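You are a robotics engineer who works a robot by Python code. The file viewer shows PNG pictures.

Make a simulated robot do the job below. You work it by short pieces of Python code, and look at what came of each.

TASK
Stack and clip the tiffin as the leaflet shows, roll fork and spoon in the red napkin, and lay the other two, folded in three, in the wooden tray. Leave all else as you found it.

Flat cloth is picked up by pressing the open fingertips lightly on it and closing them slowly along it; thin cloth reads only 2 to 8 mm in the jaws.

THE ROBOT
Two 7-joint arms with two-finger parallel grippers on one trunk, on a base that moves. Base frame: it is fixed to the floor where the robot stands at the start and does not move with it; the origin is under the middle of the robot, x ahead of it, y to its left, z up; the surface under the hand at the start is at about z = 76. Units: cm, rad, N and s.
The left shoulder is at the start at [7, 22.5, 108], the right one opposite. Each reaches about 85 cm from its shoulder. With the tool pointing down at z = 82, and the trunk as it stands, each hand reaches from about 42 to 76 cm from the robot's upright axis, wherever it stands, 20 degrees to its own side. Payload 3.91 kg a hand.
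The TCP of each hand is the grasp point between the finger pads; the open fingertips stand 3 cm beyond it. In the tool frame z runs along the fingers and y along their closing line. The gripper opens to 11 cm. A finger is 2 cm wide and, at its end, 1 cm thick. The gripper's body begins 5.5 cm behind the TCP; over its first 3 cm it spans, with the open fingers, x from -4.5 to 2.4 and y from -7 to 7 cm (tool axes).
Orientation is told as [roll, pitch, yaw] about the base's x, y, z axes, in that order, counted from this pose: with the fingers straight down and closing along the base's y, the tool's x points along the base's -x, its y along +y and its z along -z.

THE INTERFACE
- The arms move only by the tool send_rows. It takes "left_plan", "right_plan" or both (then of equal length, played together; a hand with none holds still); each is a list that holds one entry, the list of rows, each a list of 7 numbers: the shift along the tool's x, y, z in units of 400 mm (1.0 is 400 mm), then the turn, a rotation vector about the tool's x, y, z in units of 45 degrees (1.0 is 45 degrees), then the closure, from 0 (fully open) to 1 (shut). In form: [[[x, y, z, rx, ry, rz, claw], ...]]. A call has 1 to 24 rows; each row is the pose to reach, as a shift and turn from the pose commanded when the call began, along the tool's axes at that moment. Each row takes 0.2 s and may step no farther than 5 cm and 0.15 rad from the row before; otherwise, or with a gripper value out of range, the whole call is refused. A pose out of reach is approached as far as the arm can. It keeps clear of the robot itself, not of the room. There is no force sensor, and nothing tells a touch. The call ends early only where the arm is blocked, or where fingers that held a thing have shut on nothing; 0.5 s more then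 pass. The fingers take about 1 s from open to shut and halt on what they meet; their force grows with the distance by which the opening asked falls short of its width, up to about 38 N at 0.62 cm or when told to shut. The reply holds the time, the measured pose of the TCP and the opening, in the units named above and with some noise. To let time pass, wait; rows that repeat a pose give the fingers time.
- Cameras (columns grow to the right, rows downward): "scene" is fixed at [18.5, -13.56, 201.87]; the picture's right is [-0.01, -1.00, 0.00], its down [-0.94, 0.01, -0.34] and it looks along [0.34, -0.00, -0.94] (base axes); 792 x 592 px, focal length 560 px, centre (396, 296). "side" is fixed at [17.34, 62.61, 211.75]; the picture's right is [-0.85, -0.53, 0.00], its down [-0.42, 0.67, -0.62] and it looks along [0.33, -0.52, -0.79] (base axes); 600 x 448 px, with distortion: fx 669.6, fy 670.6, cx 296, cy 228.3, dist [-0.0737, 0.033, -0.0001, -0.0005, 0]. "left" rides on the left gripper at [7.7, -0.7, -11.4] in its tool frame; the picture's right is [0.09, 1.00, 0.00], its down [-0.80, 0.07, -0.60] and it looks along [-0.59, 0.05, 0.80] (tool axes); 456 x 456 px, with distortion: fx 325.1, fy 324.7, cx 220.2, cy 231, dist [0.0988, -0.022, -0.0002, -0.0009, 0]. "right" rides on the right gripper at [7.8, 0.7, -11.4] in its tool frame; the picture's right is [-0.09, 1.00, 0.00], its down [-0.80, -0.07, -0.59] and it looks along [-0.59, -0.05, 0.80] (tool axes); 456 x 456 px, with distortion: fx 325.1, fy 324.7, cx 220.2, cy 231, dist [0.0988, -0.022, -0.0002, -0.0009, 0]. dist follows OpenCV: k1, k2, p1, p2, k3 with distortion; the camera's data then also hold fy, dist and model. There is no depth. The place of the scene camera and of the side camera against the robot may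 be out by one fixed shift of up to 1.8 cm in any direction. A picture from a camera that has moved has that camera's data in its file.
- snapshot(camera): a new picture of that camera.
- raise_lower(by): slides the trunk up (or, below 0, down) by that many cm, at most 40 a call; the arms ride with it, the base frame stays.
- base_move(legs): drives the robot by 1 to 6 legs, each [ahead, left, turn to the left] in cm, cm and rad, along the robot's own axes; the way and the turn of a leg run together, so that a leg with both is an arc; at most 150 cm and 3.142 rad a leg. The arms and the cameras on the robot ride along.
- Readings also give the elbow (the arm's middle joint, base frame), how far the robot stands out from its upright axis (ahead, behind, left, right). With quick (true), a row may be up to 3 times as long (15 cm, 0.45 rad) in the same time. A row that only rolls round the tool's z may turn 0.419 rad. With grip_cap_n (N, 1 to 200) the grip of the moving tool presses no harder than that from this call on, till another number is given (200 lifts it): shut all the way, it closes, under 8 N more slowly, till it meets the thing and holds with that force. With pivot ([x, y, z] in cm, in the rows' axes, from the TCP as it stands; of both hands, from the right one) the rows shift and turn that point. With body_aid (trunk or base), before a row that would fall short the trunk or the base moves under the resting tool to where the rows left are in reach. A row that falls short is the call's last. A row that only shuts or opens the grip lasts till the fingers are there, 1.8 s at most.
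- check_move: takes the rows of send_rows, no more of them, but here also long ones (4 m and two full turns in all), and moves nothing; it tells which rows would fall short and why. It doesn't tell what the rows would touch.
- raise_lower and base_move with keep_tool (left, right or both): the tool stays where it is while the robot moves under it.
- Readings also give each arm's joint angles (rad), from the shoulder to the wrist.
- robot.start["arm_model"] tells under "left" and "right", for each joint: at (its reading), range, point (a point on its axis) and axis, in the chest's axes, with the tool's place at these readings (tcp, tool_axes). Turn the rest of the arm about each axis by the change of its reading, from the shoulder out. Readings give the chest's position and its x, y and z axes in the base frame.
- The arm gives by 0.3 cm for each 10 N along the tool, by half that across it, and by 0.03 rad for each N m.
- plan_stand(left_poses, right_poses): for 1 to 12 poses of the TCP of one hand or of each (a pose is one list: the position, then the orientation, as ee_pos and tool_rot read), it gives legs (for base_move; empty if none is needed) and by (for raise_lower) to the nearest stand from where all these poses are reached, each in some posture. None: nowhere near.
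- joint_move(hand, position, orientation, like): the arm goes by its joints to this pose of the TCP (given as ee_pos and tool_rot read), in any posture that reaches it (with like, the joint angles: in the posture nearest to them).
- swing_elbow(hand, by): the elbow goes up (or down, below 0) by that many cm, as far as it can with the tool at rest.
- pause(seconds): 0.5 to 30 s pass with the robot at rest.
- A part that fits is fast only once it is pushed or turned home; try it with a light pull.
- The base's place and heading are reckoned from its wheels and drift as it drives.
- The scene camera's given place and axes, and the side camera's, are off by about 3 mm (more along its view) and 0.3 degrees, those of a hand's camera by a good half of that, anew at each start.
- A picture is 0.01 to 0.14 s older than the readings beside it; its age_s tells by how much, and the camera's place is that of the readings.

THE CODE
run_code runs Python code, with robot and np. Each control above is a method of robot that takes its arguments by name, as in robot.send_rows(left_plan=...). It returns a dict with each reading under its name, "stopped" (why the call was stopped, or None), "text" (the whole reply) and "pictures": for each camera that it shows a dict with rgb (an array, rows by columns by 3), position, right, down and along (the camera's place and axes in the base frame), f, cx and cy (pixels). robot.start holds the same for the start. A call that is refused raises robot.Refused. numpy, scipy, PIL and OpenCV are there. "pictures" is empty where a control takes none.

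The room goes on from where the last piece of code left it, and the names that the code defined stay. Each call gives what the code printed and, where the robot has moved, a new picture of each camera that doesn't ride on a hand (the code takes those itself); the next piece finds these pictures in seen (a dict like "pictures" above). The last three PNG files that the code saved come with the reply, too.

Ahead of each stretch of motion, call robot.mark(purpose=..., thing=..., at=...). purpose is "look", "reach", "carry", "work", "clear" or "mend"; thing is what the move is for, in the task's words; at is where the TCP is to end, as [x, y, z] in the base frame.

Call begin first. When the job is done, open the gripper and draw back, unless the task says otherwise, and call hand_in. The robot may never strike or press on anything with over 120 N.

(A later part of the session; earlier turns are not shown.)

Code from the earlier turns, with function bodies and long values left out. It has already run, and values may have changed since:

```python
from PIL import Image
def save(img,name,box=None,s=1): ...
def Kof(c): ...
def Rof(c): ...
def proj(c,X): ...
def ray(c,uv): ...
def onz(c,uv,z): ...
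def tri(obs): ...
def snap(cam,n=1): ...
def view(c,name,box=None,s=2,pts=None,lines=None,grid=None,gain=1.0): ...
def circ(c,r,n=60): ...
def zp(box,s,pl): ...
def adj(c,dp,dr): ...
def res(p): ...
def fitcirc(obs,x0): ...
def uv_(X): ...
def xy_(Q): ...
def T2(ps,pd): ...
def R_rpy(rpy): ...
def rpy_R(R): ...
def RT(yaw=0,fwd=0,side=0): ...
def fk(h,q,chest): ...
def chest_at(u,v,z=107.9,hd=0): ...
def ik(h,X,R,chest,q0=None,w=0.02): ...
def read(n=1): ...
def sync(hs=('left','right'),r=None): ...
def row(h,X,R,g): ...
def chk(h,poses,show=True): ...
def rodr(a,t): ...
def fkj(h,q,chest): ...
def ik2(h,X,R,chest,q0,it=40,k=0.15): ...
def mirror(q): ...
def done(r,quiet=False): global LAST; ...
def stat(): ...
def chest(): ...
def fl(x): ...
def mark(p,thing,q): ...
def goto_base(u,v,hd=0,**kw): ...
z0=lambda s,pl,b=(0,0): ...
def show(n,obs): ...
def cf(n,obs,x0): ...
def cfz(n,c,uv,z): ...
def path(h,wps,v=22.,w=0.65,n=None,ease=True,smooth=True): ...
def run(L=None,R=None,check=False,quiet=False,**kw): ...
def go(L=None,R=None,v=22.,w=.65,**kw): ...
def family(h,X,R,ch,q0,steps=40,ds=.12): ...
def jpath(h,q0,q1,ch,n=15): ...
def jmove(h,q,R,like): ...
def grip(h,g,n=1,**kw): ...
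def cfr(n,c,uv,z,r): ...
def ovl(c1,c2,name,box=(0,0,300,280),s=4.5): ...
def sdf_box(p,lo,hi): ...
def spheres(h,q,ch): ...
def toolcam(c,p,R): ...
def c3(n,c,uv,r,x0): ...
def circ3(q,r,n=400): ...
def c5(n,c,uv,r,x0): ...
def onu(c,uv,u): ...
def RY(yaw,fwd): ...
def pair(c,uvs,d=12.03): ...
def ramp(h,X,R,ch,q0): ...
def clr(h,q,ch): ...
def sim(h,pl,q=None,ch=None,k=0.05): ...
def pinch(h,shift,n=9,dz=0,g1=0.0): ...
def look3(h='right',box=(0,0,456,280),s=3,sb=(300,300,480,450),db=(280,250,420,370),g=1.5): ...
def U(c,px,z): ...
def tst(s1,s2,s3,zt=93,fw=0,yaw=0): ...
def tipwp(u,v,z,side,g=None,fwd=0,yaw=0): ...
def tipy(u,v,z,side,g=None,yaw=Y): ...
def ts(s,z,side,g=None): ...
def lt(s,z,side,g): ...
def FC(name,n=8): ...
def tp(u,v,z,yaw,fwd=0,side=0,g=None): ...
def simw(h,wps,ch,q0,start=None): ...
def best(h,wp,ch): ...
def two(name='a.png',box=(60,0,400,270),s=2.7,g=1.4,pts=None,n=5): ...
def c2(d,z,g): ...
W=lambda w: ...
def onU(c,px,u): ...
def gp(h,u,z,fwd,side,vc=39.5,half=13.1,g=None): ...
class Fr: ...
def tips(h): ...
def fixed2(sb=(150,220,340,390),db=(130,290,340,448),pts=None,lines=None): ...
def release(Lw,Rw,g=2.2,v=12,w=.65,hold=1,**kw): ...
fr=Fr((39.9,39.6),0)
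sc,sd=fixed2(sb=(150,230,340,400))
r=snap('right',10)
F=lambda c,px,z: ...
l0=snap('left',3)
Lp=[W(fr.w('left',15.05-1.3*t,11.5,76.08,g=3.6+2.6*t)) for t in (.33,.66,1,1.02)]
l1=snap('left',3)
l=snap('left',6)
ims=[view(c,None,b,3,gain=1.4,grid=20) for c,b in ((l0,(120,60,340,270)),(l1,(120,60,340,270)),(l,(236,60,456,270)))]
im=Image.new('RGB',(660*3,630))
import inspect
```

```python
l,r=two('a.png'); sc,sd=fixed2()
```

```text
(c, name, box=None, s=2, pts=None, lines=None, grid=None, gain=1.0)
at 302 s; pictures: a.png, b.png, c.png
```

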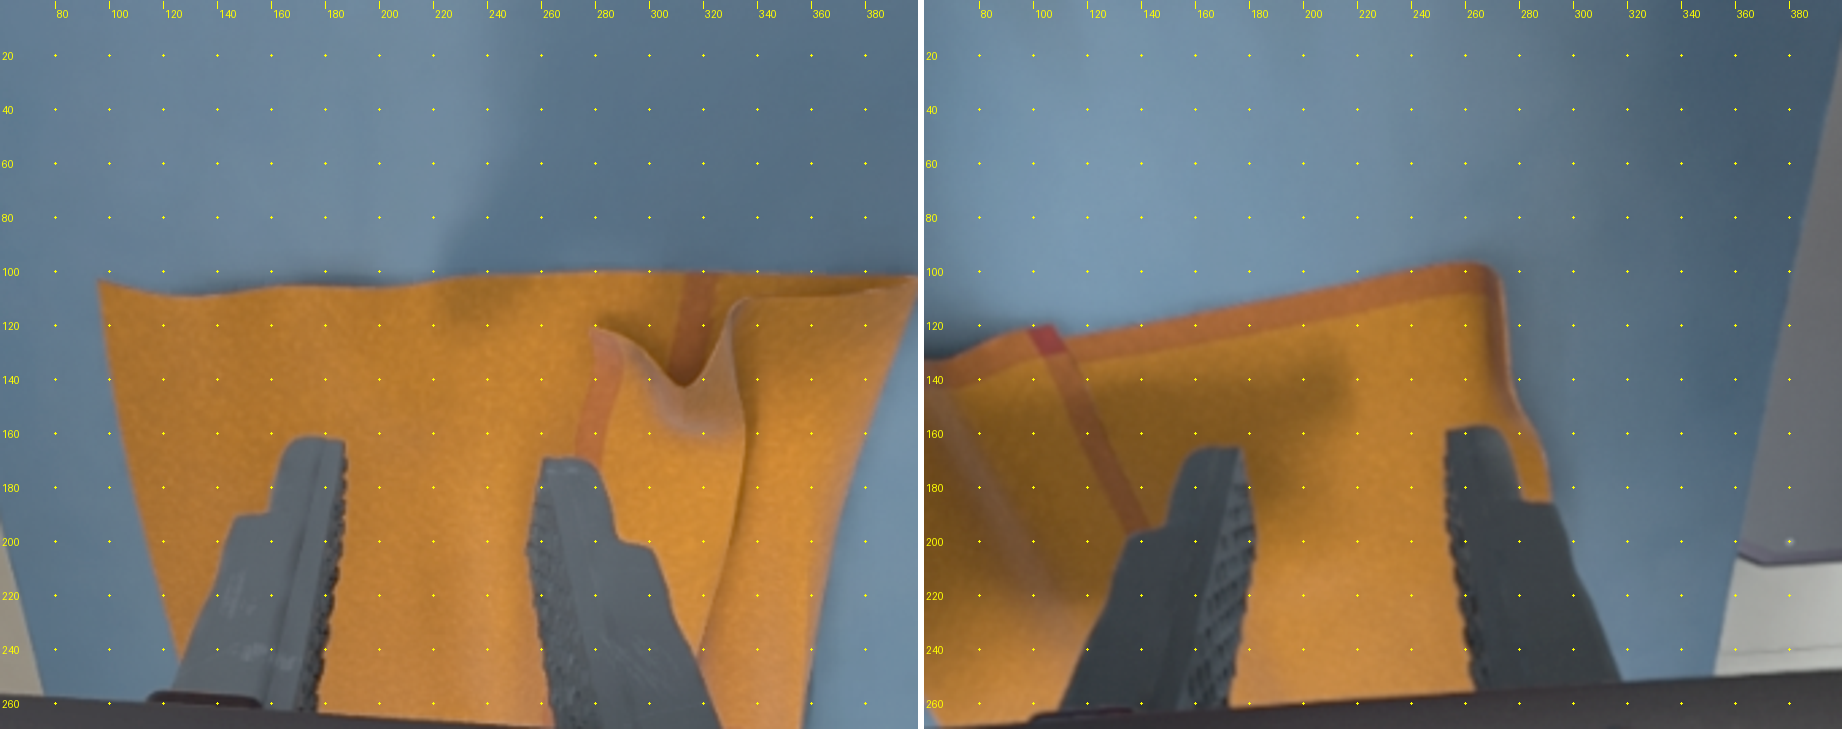

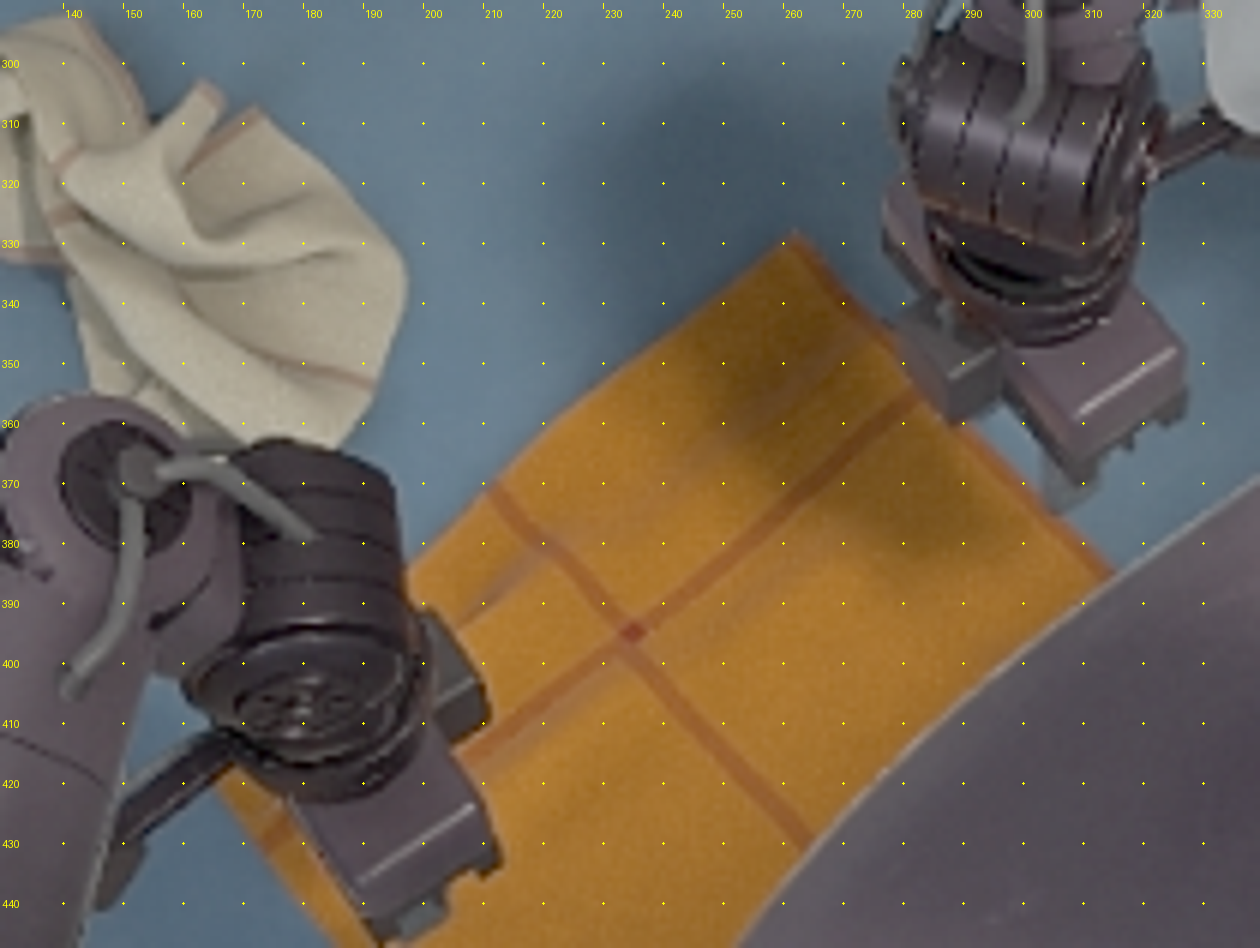

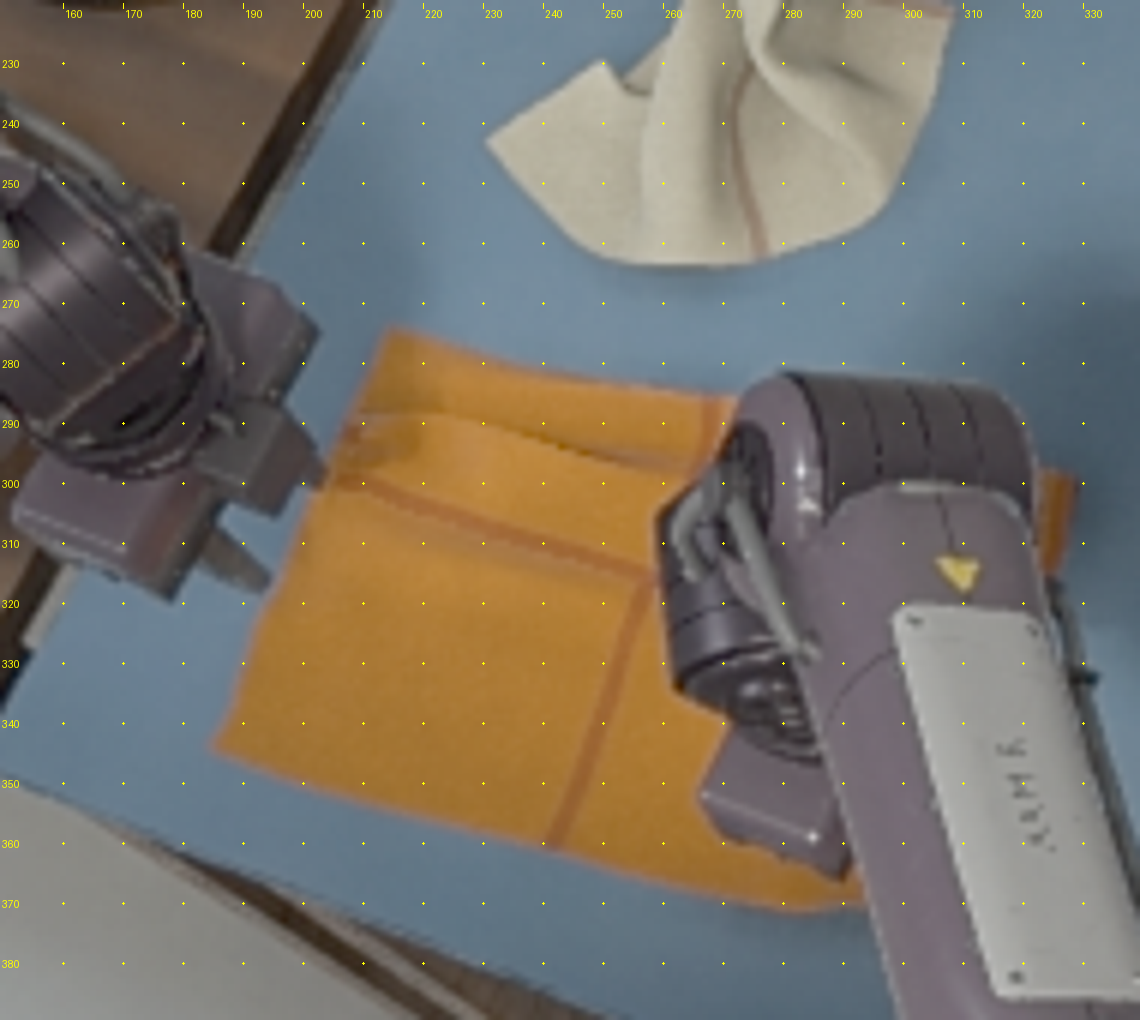

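```python
print('left cam')
for nm,px,z in [('nearL corner',(96,103),76.2),('near edge',(108,190),76.2),('near edge',(125,242),76.2),('side',(130,109),76.2),('side',(200,106),76.2),('side',(280,100),76.2),('stripe',(318,100),76.2),('flap corner',(278,120),77.5),('flap edge',(278,165),76.6),('pleat valley',(313,142),76.6),('pleat top',(335,110),77.5),('apex',(400,102),76.7),('apex',(370,200),76.7),('apex',(357,260),76.7)]:
    print(nm,F(l,px,z))
print('right cam')
for nm,px,z in [('nearR corner',(270,99),76.8),('near edge',(276,145),76.6),('near edge',(292,180),76.3),('side',(200,107),76.2),('side',(150,117),76.2),('flap',(100,121),76.6),('flap',(137,195),76.5)]:
    print(nm,F(r,px,z))
print('scene')
for nm,px,z in [('nearL',(184,343.5),76.2),('near',(215,354),76.2),('near mid',(242,361),76.2),('near',(280,371),76.2),('near',(293,370.5),76.2),('apexL',(214,273.5),76.7),('apex',(240,281),76.7),('apex mid',(268,285),76.7),('apexR',(329,298),76.7),('flapL',(208,300),76.6),('flap mid',(257,316),76.5)]:
    print(nm,F(sc,px,z))
print('side')
for nm,px,z in [('apexR',(262,328),76.7),('apex mid',(211,370),76.7),('flapR',(281,357),76.5),('flap mid',(235,395),76.5),('side R',(315,385),76.2)]:
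    print(nm,F(sd,px,z))
view(l,'a.png',(200,60,456,280),6,gain=1.4,grid=20)
```

```text
left cam
nearL corner [[-2.52, 14.71, 76.2]]
near edge [[-2.55, 8.71, 76.2]]
near edge [[-1.75, 3.97, 76.2]]
side [[-0.53, 14.59, 76.2]]
side [[3.74, 15.2, 76.2]]
side [[8.56, 15.98, 76.2]]
stripe [[10.83, 16.15, 76.2]]
flap corner [[8.41, 15.2, 77.5]]
flap edge [[9.21, 11.98, 76.6]]
pleat valley [[11.11, 13.73, 76.6]]
pleat top [[11.56, 16.0, 77.5]]
apex [[15.43, 16.48, 76.7]]
apex [[16.23, 9.88, 76.7]]
apex [[17.26, 4.23, 76.7]]
right cam
nearR corner [[1.31, -14.93, 76.8]]
near edge [[0.84, -11.89, 76.6]]
near edge [[-0.43, -8.97, 76.3]]
side [[5.73, -14.68, 76.2]]
side [[9.07, -14.31, 76.2]]
flap [[12.22, -14.4, 76.6]]
flap [[11.25, -8.79, 76.5]]
scene
nearL [[-2.7, 14.49, 76.2]]
near [[-2.39, 6.57, 76.2]]
near mid [[-1.67, -0.01, 76.2]]
near [[-0.7, -9.2, 76.2]]
near [[0.47, -11.94, 76.2]]
apexL [[15.47, 15.81, 76.7]]
apex [[15.94, 9.03, 76.7]]
apex mid [[17.4, 2.24, 76.7]]
apexR [[19.54, -12.84, 76.7]]
flapL [[8.85, 14.05, 76.6]]
flap mid [[9.38, 1.38, 76.5]]
side
apexR [[19.5, -13.33, 76.7]]
apex mid [[17.63, 1.81, 76.7]]
flapR [[10.99, -12.52, 76.5]]
flap mid [[9.62, 0.82, 76.5]]
side R [[1.17, -14.54, 76.2]]
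at 302 s; pictures: a.png
```

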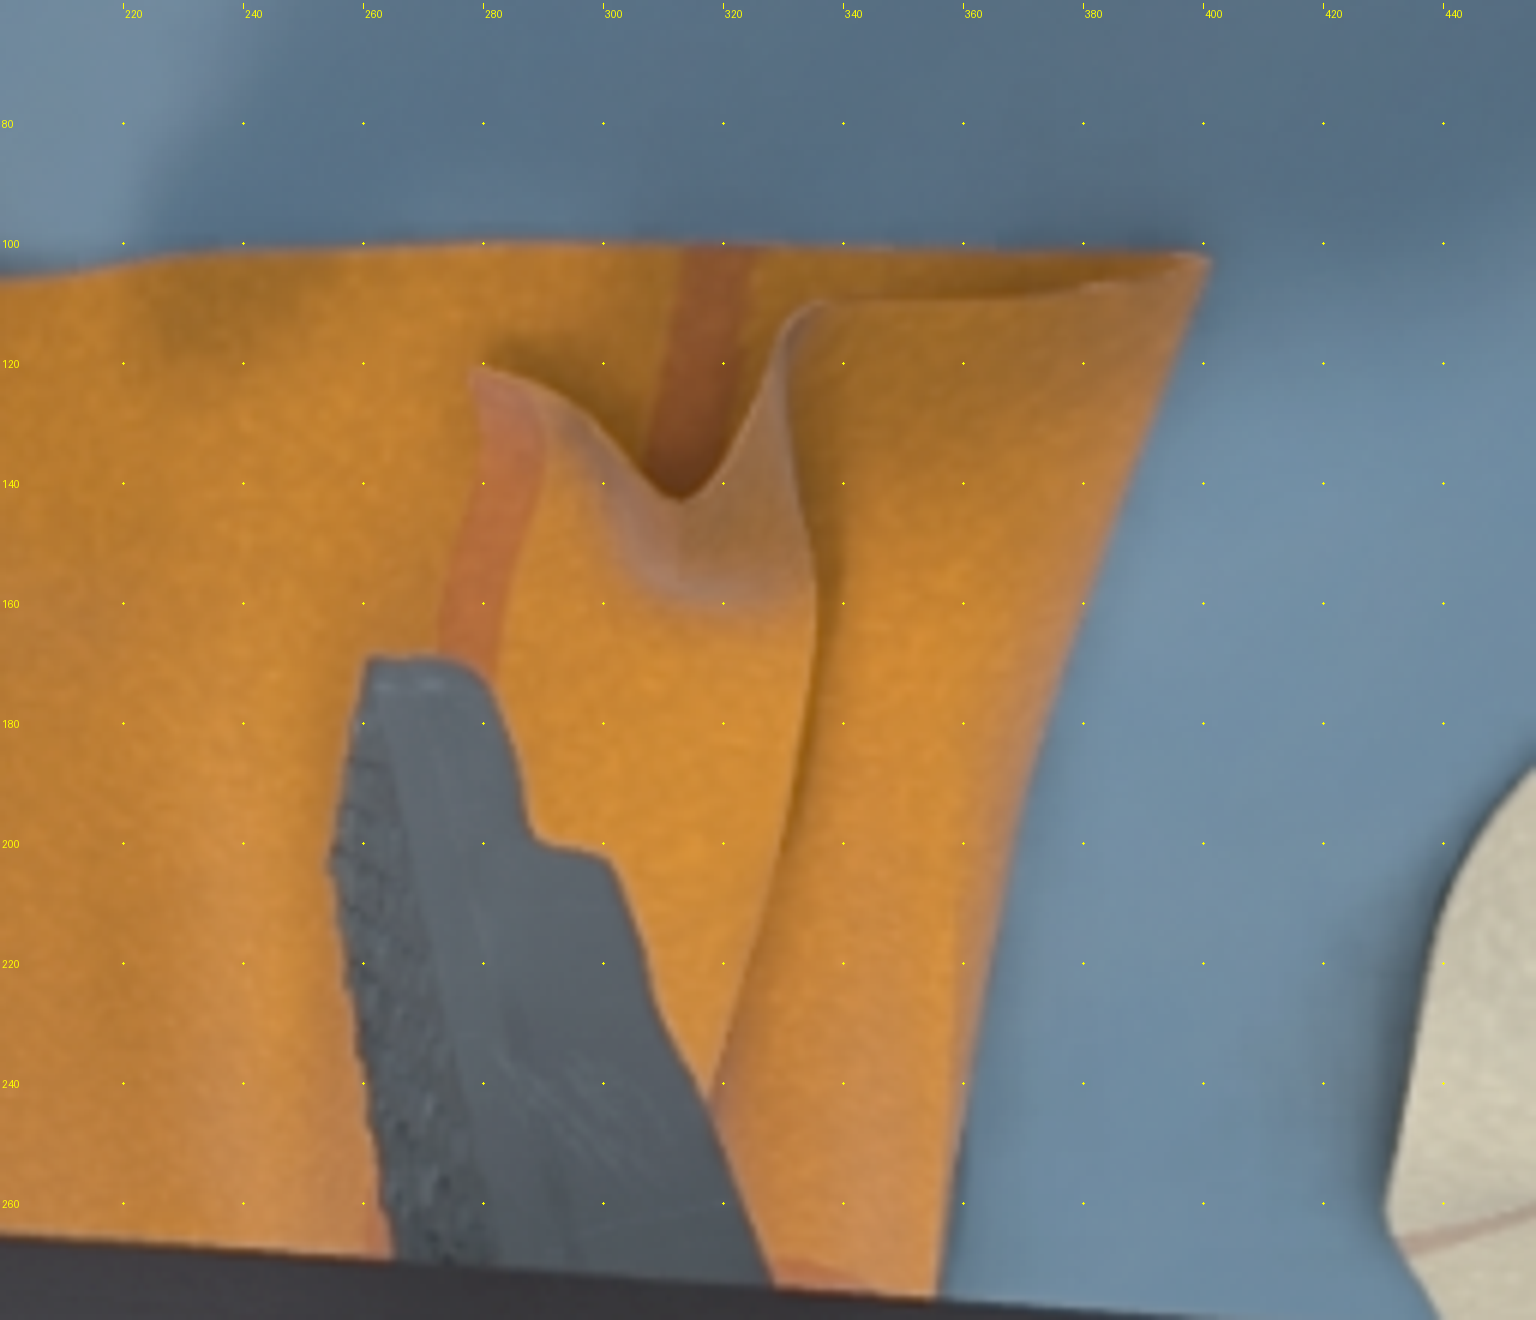

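```python
view(sc,'a.png',(200,0,720,330),3,gain=1.4,grid=20)
view(sd,'b.png',(0,0,600,448),2.5,gain=1.4,grid=20)
fr_old=fr; fr=Fr((38.5,39.6),6.3)
for nm,c,px,z in [('nearL corner',l,(96,103),76.2),('near edge',l,(108,190),76.2),('side',l,(280,100),76.2),('flap corner',l,(278,120),77.2),('flap edge',l,(273,165),76.6),('ridge',l,(313,142),77.6),('pleat',l,(335,170),76.9),('apex',l,(400,102),76.7),('apex',l,(370,200),76.7),
  ('nearR',r,(270,99),76.8),('near',r,(292,180),76.3),('side',r,(150,117),76.2),('flapc',r,(108,120),76.6),('flap',r,(145,195),76.5)]:
    print(nm,F(c,px,z))
```

```text
nearL corner [[0.51, 14.74, 76.2]]
near edge [[-0.19, 8.79, 76.2]]
side [[11.65, 14.79, 76.2]]
flap corner [[11.47, 13.93, 77.2]]
flap edge [[11.52, 10.75, 76.6]]
ridge [[13.66, 12.68, 77.6]]
pleat [[15.62, 10.42, 76.9]]
apex [[18.54, 14.54, 76.7]]
apex [[18.61, 7.89, 76.7]]
nearR [[1.05, -15.14, 76.8]]
near [[-0.02, -9.02, 76.3]]
side [[8.84, -15.37, 76.2]]
flapc [[11.43, -15.78, 76.6]]
flap [[11.02, -10.01, 76.5]]
at 302 s; pictures: a.png, b.png
```

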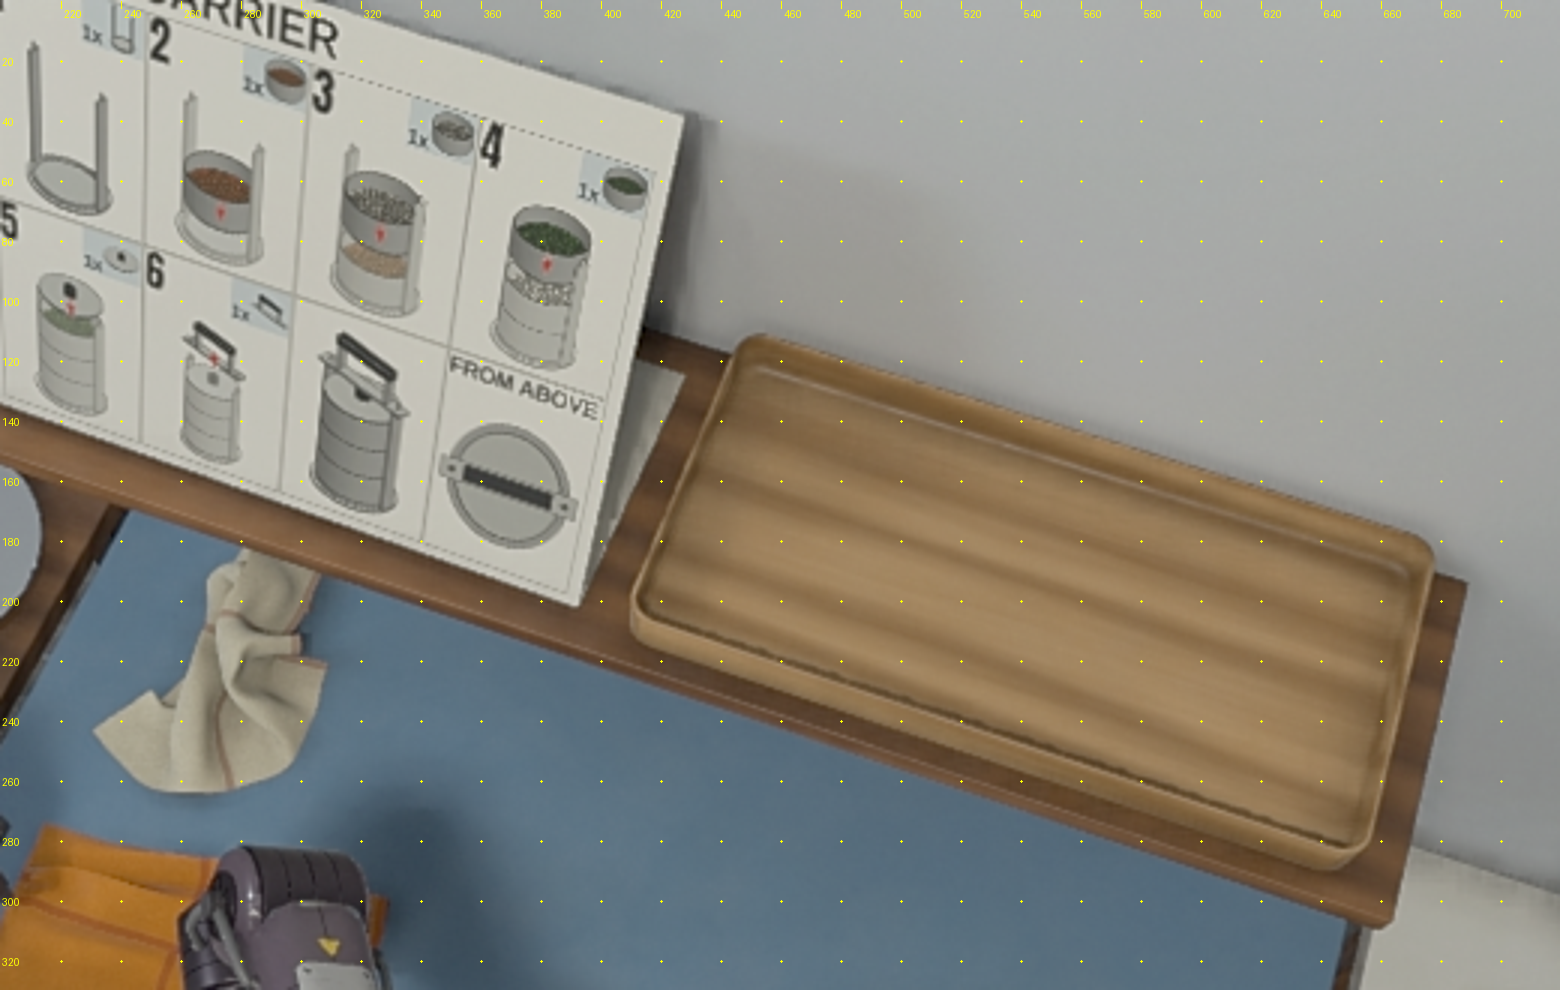

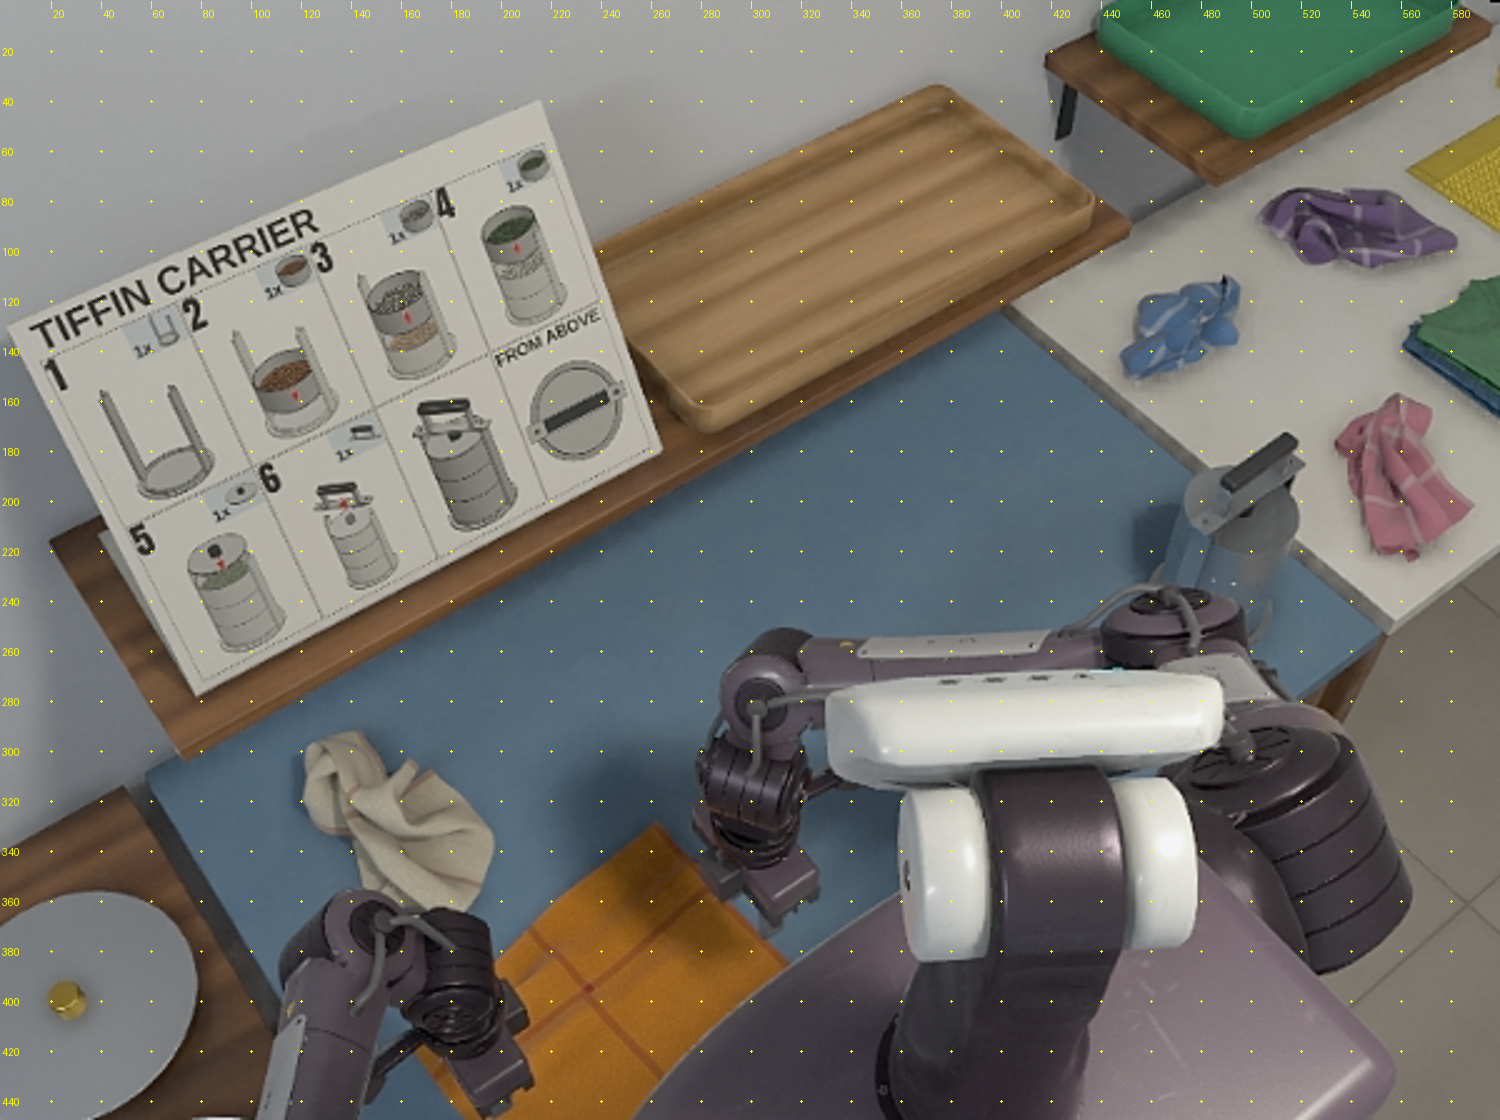

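```python
def pz(h,xf,y,g,zn=75.85,dz=.15,cap=5):
    th=min(np.degrees(np.arcsin(min(1,dz/max(g,.2)))),cap); t=np.radians(th)
    return fr.w(h,xf-g/2*np.cos(t),y,zn+g/2*np.sin(t),th,0,g)
YL,YR=9.7,-13.2
def up(w,dz): return (w[0]+[0,0,dz],w[1],w[2])
wl=pz('left',13.3,YL,7.6); wr=pz('right',13.3,YR,7.6)
go([up(wl,2.5),wl],[up(wr,2.5),wr],check=True)
run([W(pz('left',13.3,YL,.6))],[W(pz('right',13.3,YR,.6))],check=True)
```

```text
4 rows: every row is in reach
1 rows: every row is in reach
at 302 s; pictures: scene, side
```

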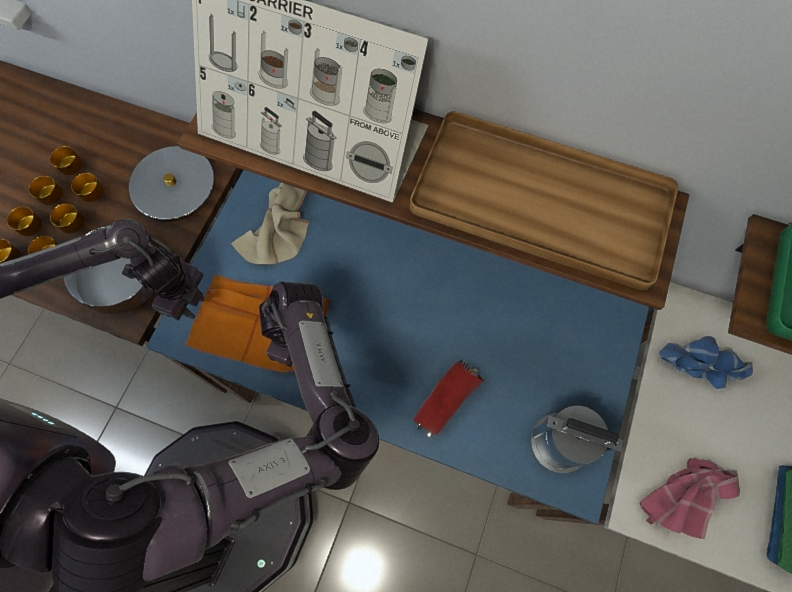

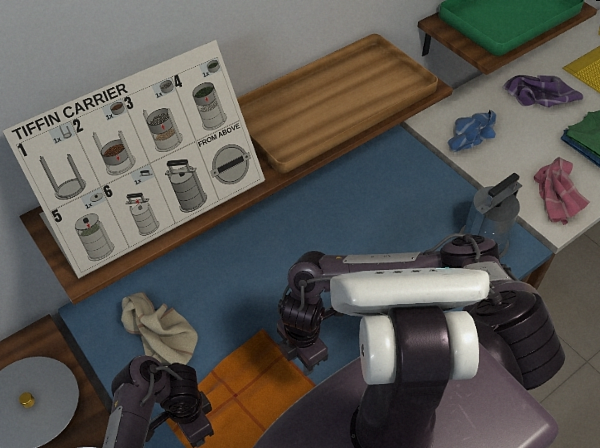

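```python
mark('reach','orange napkin',wl[0])
go([up(wl,2.5),wl],[up(wr,2.5),wr],v=12)
l,r=two('a.png')
```

```text
left uv [46.92 50.09 79.13] z [ 0.02  0.   -1.  ] x [-0.11  0.99  0.  ] open 7.65 q [ 0.58  0.19 -1.05  0.91 -0.92 -0.83  0.26] elb [ 26.09  70.04 116.2 ]
right uv [49.37 27.5  79.17] z [ 0.01  0.   -1.  ] x [ 0.11 -0.99 -0.  ] open 7.42 q [ 0.78  0.37 -1.38  0.9  -0.95 -0.47  0.19] elb [ 28.92  11.99 120.4 ]
base [ 1.76 44.06] hd -0.2 chest z 140.53 t 304.3
 err left [ 0.1  -0.19  0.21] [-0.02  0.21  0.07]
 err right [ 0.03 -0.01  0.25] [0.07 0.45 0.03]
at 304 s; pictures: scene, side, a.png
```

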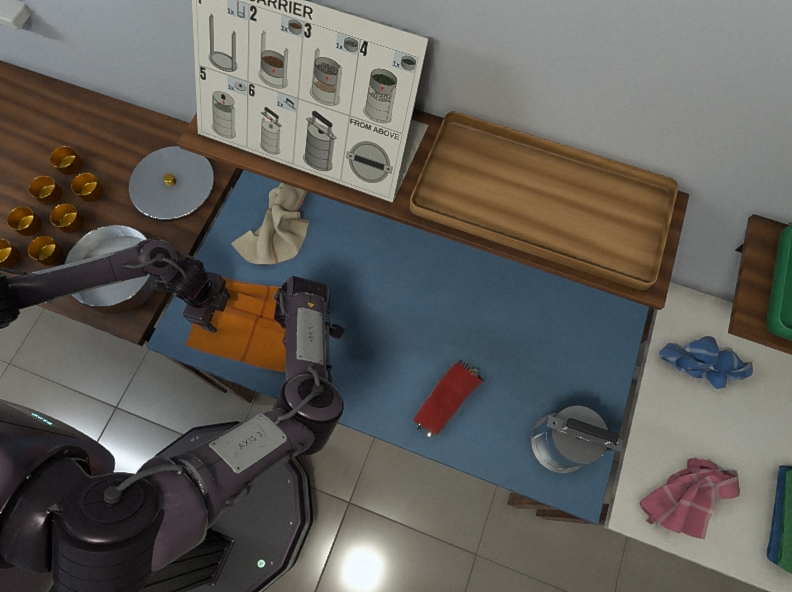

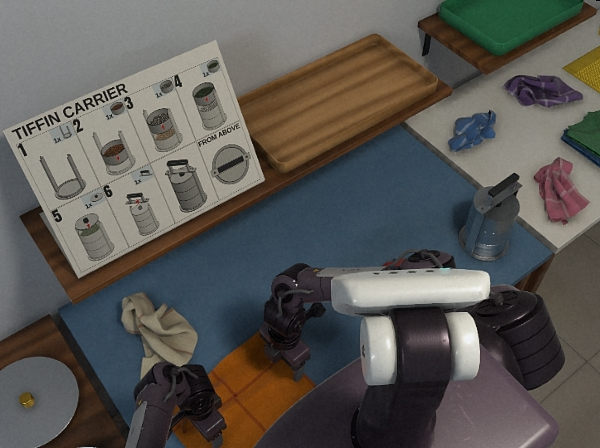

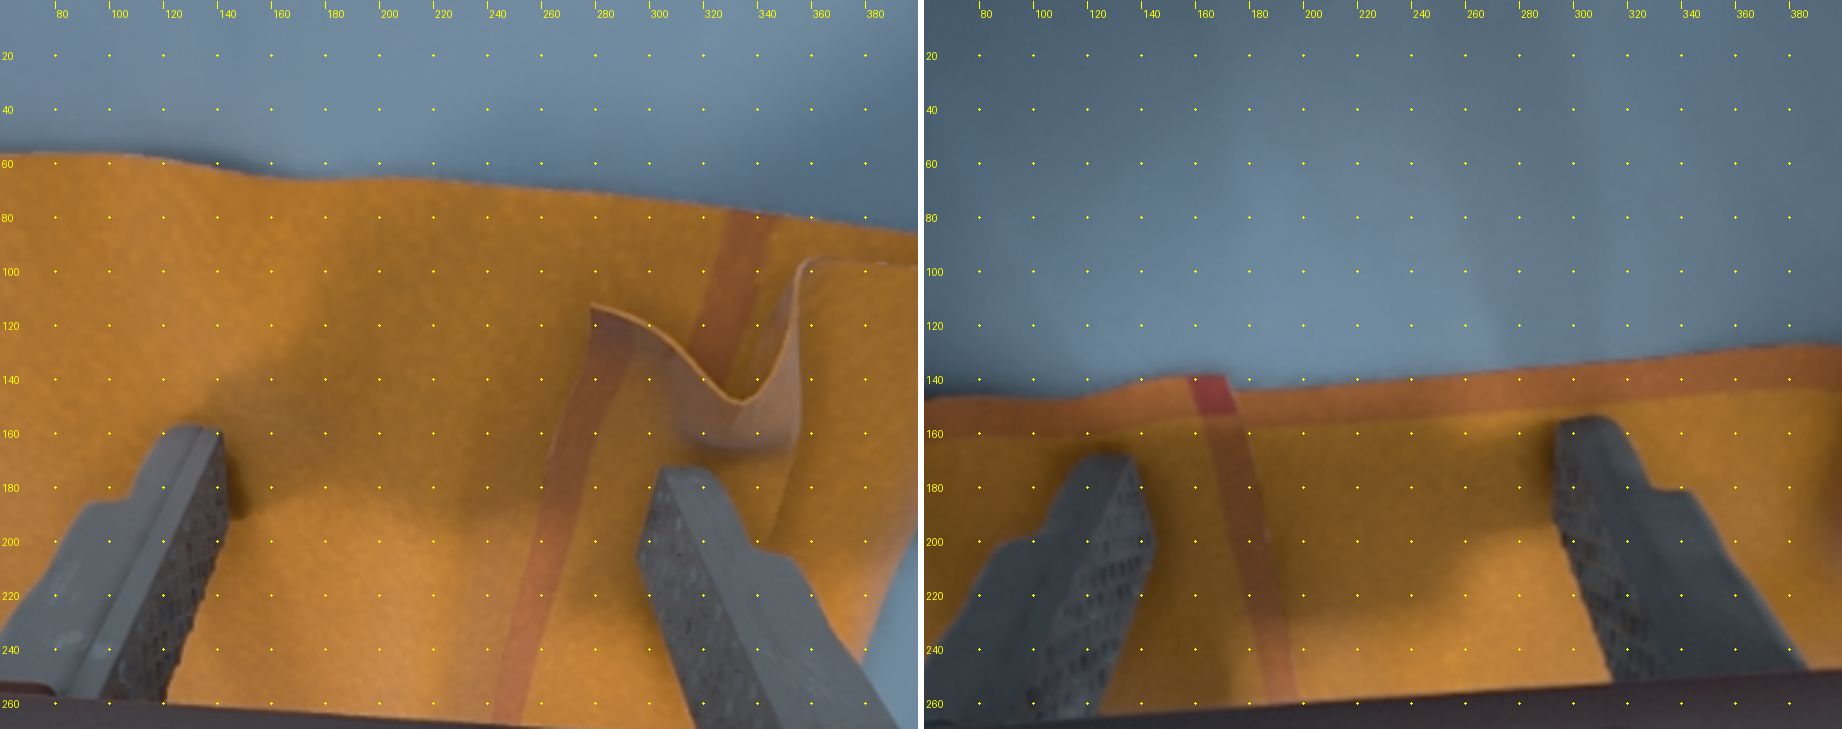

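```python
gs=[7.6]+list(np.linspace(7.6,.5,11)[1:])
PL=[W(pz('left',13.3,YL,g,zn=75.87,dz=.06,cap=3)) for g in gs]; PR=[W(pz('right',13.3,YR,g,zn=75.87,dz=.05,cap=3)) for g in gs]
for P in (PL,PR): P+= [(P[-1][0],P[-1][1],0.0)]*2
mark('work','orange napkin',uv_(PL[-1][0]))
run(PL,PR)
l,r=two('a.png'); sc,sd=fixed2()
```

```text
left uv [50.37 50.37 79.11] z [ 0.05  0.   -1.  ] x [-0.11  0.99 -0.  ] open 0.23 q [ 0.64  0.14 -1.06  0.77 -0.86 -0.78  0.18] elb [ 27.61  68.59 117.2 ]
right uv [52.92 27.96 79.17] z [ 0.05  0.01 -1.  ] x [ 0.11 -0.99  0.  ] open 0.26 q [ 0.82  0.28 -1.38  0.74 -0.91 -0.42  0.11] elb [ 30.3   14.55 120.8 ]
base [ 1.76 44.06] hd -0.2 chest z 140.52 t 307.9
 err left [ 0.12 -0.29  0.23] [-0.12  0.06  0.12]
 err right [0.16 0.07 0.29] [-0.    0.02  0.15]
at 308 s; pictures: scene, side, a.png, b.png, c.png
```

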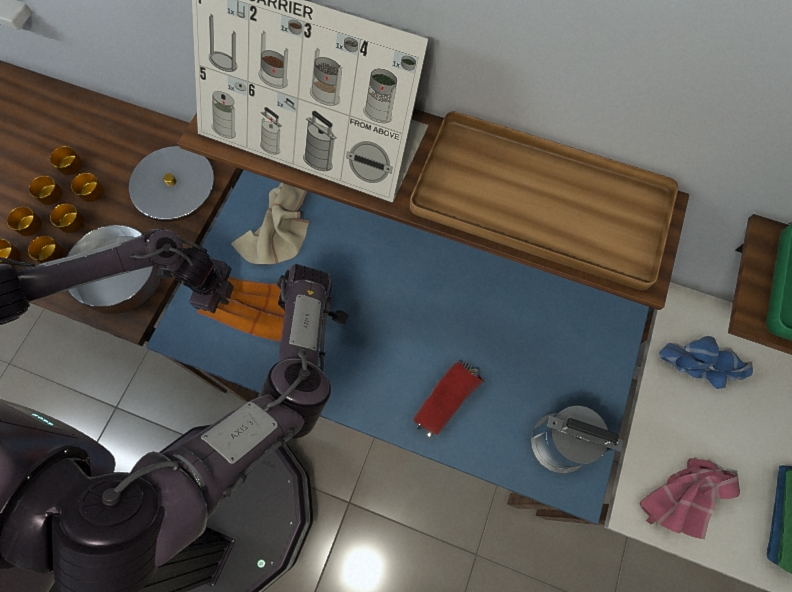

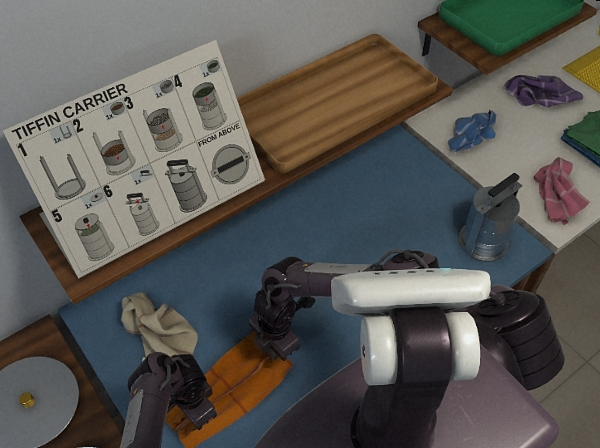

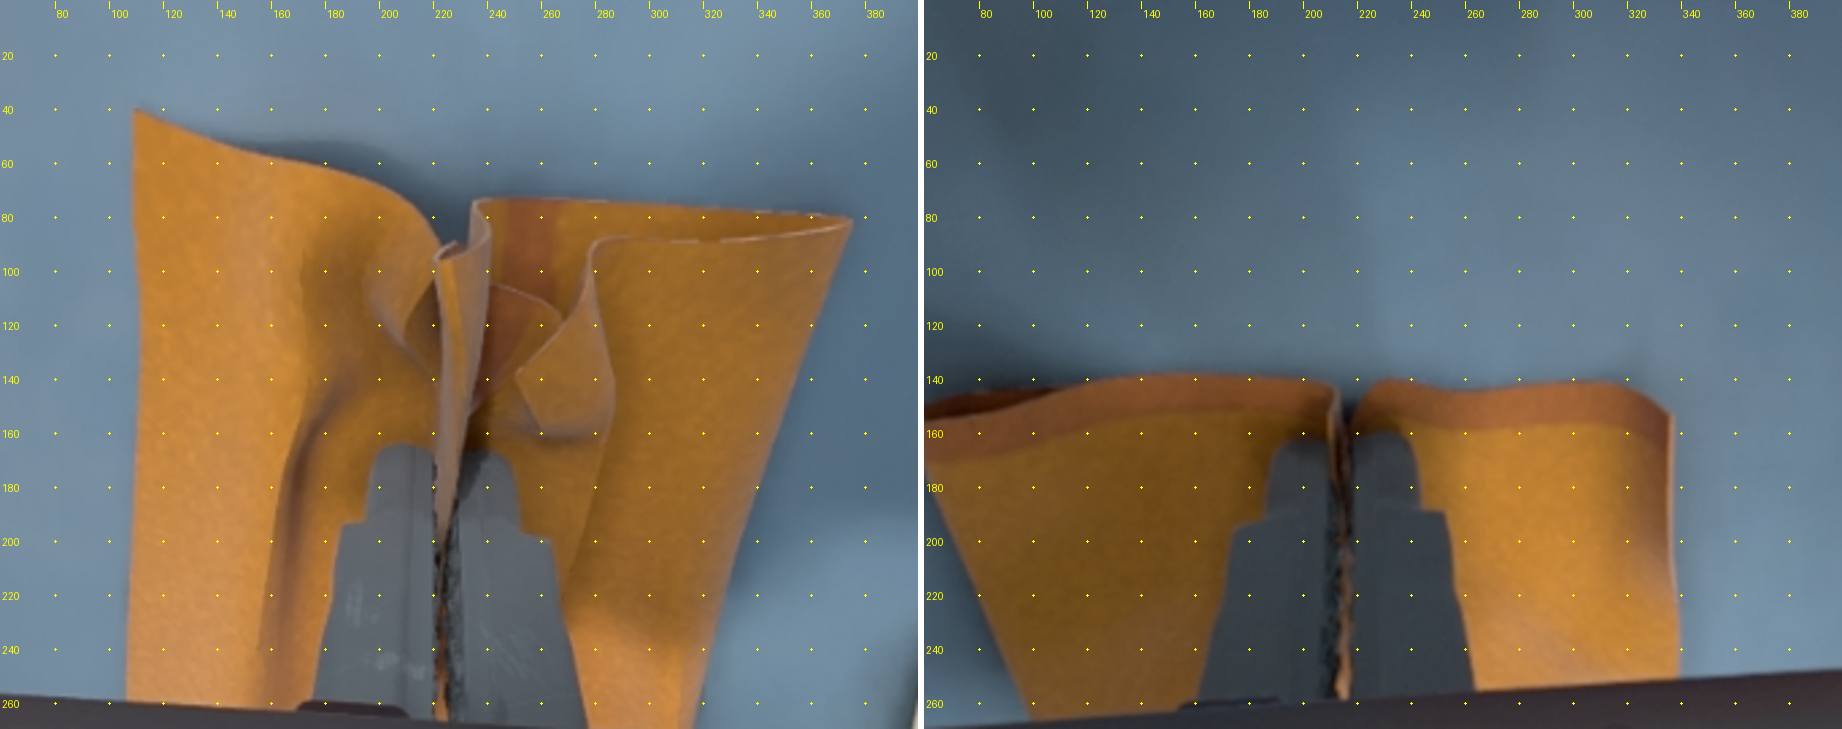

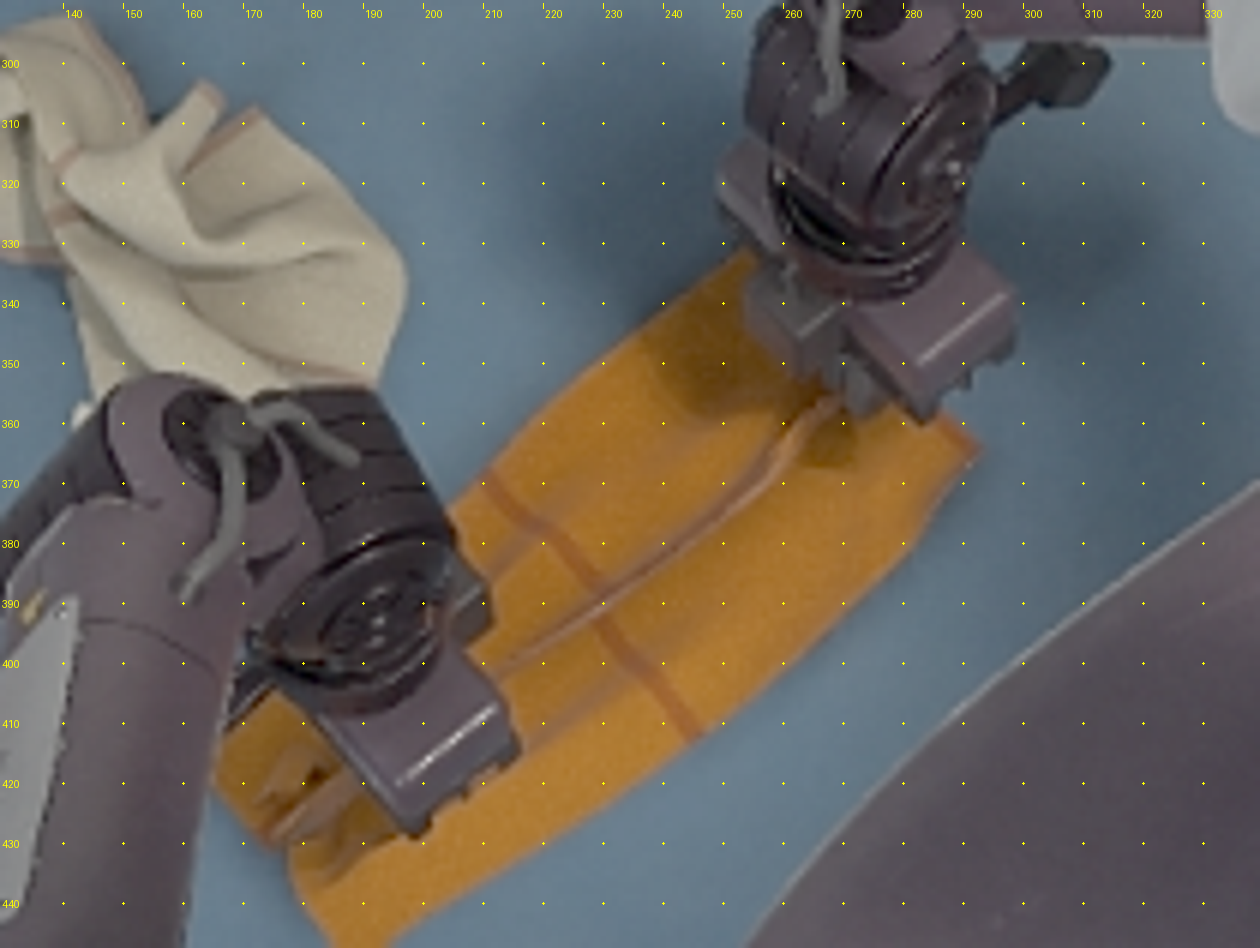

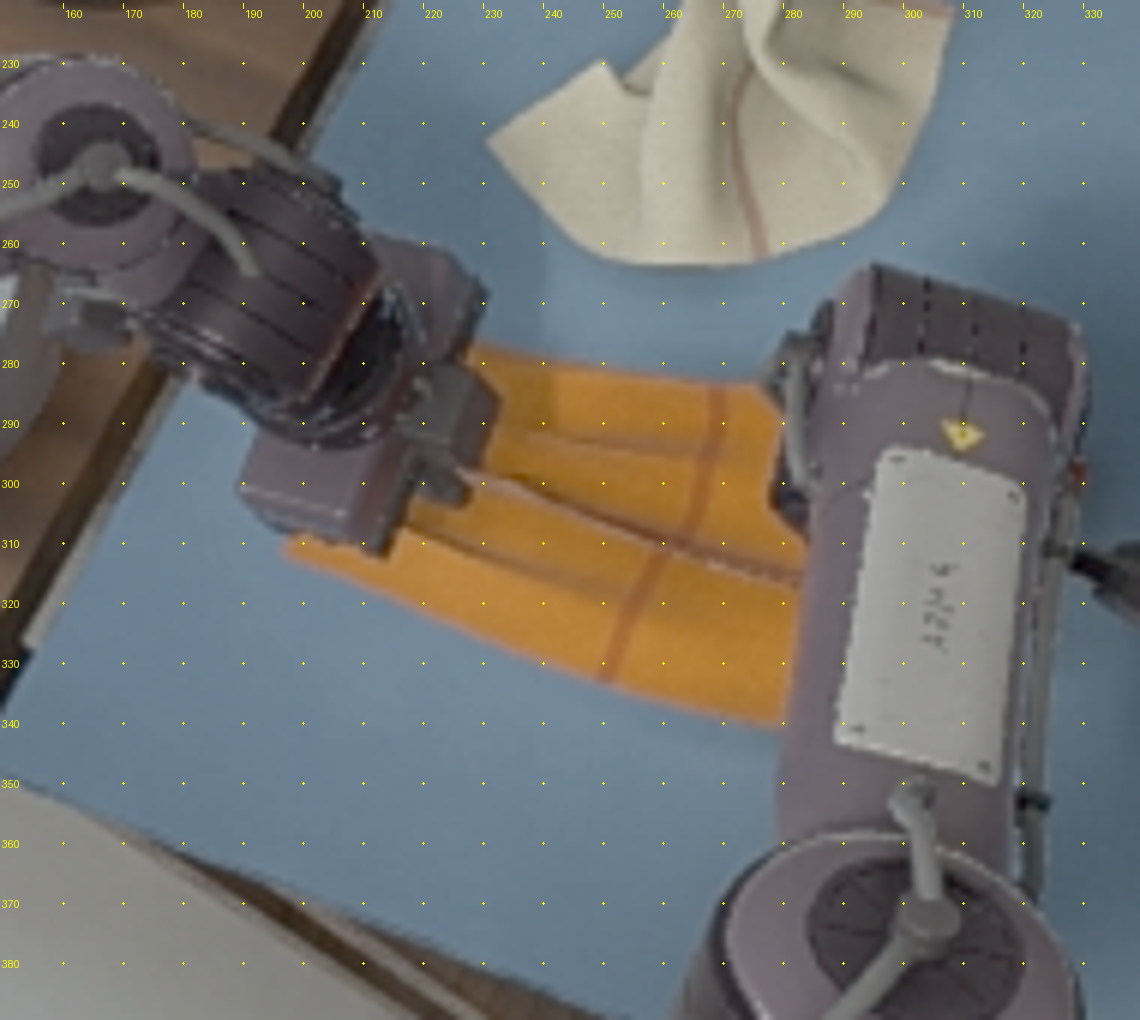

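```python
X,e=tri([(sc,(262,311)),(sd,(229.5,390))]); print('ridge mid',fr.xy(uv_(X)),e)
for nm,c,px,z in [('nearL corner',l,(109,40),76.4),('near edge',l,(108,200),76.2),('apex',l,(375,81),76.7),('apex',l,(325,220),76.7),('line',l,(166,190),76.5),
  ('nearR',r,(336,153),76.8),('near',r,(339,240),76.6),('apexR',r,(80,215),76.7),('near mid',sc,(251,333),76.2),('near mid',sd,(246,412.5),76.2),('apex mid',sc,(269,283),76.7),('line',sc,(253,318),76.5),('near',sc,(279,340.5),76.2)]:
    print(nm,F(c,px,z))
view(l,'a.png',(100,20,400,270),5,gain=1.5,grid=20); view(r,'b.png',(100,100,400,270),5,gain=1.8,grid=20); view(sd,'c.png',(160,330,300,448),10,gain=1.7,grid=10)
```

```text
ridge mid [[12.64 -0.38 76.21]] [array([ 0. , -0.9]), array([0.8, 0.6])]
nearL corner [[8.61, 15.09, 76.4]]
near edge [[7.67, 8.18, 76.2]]
apex [[18.81, 14.58, 76.7]]
apex [[18.81, 7.91, 76.7]]
line [[10.54, 9.11, 76.5]]
nearR [[7.98, -14.64, 76.8]]
near [[7.16, -9.59, 76.6]]
apexR [[20.67, -11.94, 76.7]]
near mid [[6.61, 0.26, 76.2]]
near mid [[6.51, 0.4, 76.2]]
apex mid [[19.48, 0.1, 76.7]]
line [[10.16, 0.94, 76.5]]
near [[6.52, -6.69, 76.2]]
at 308 s; pictures: a.png, b.png, c.png
```

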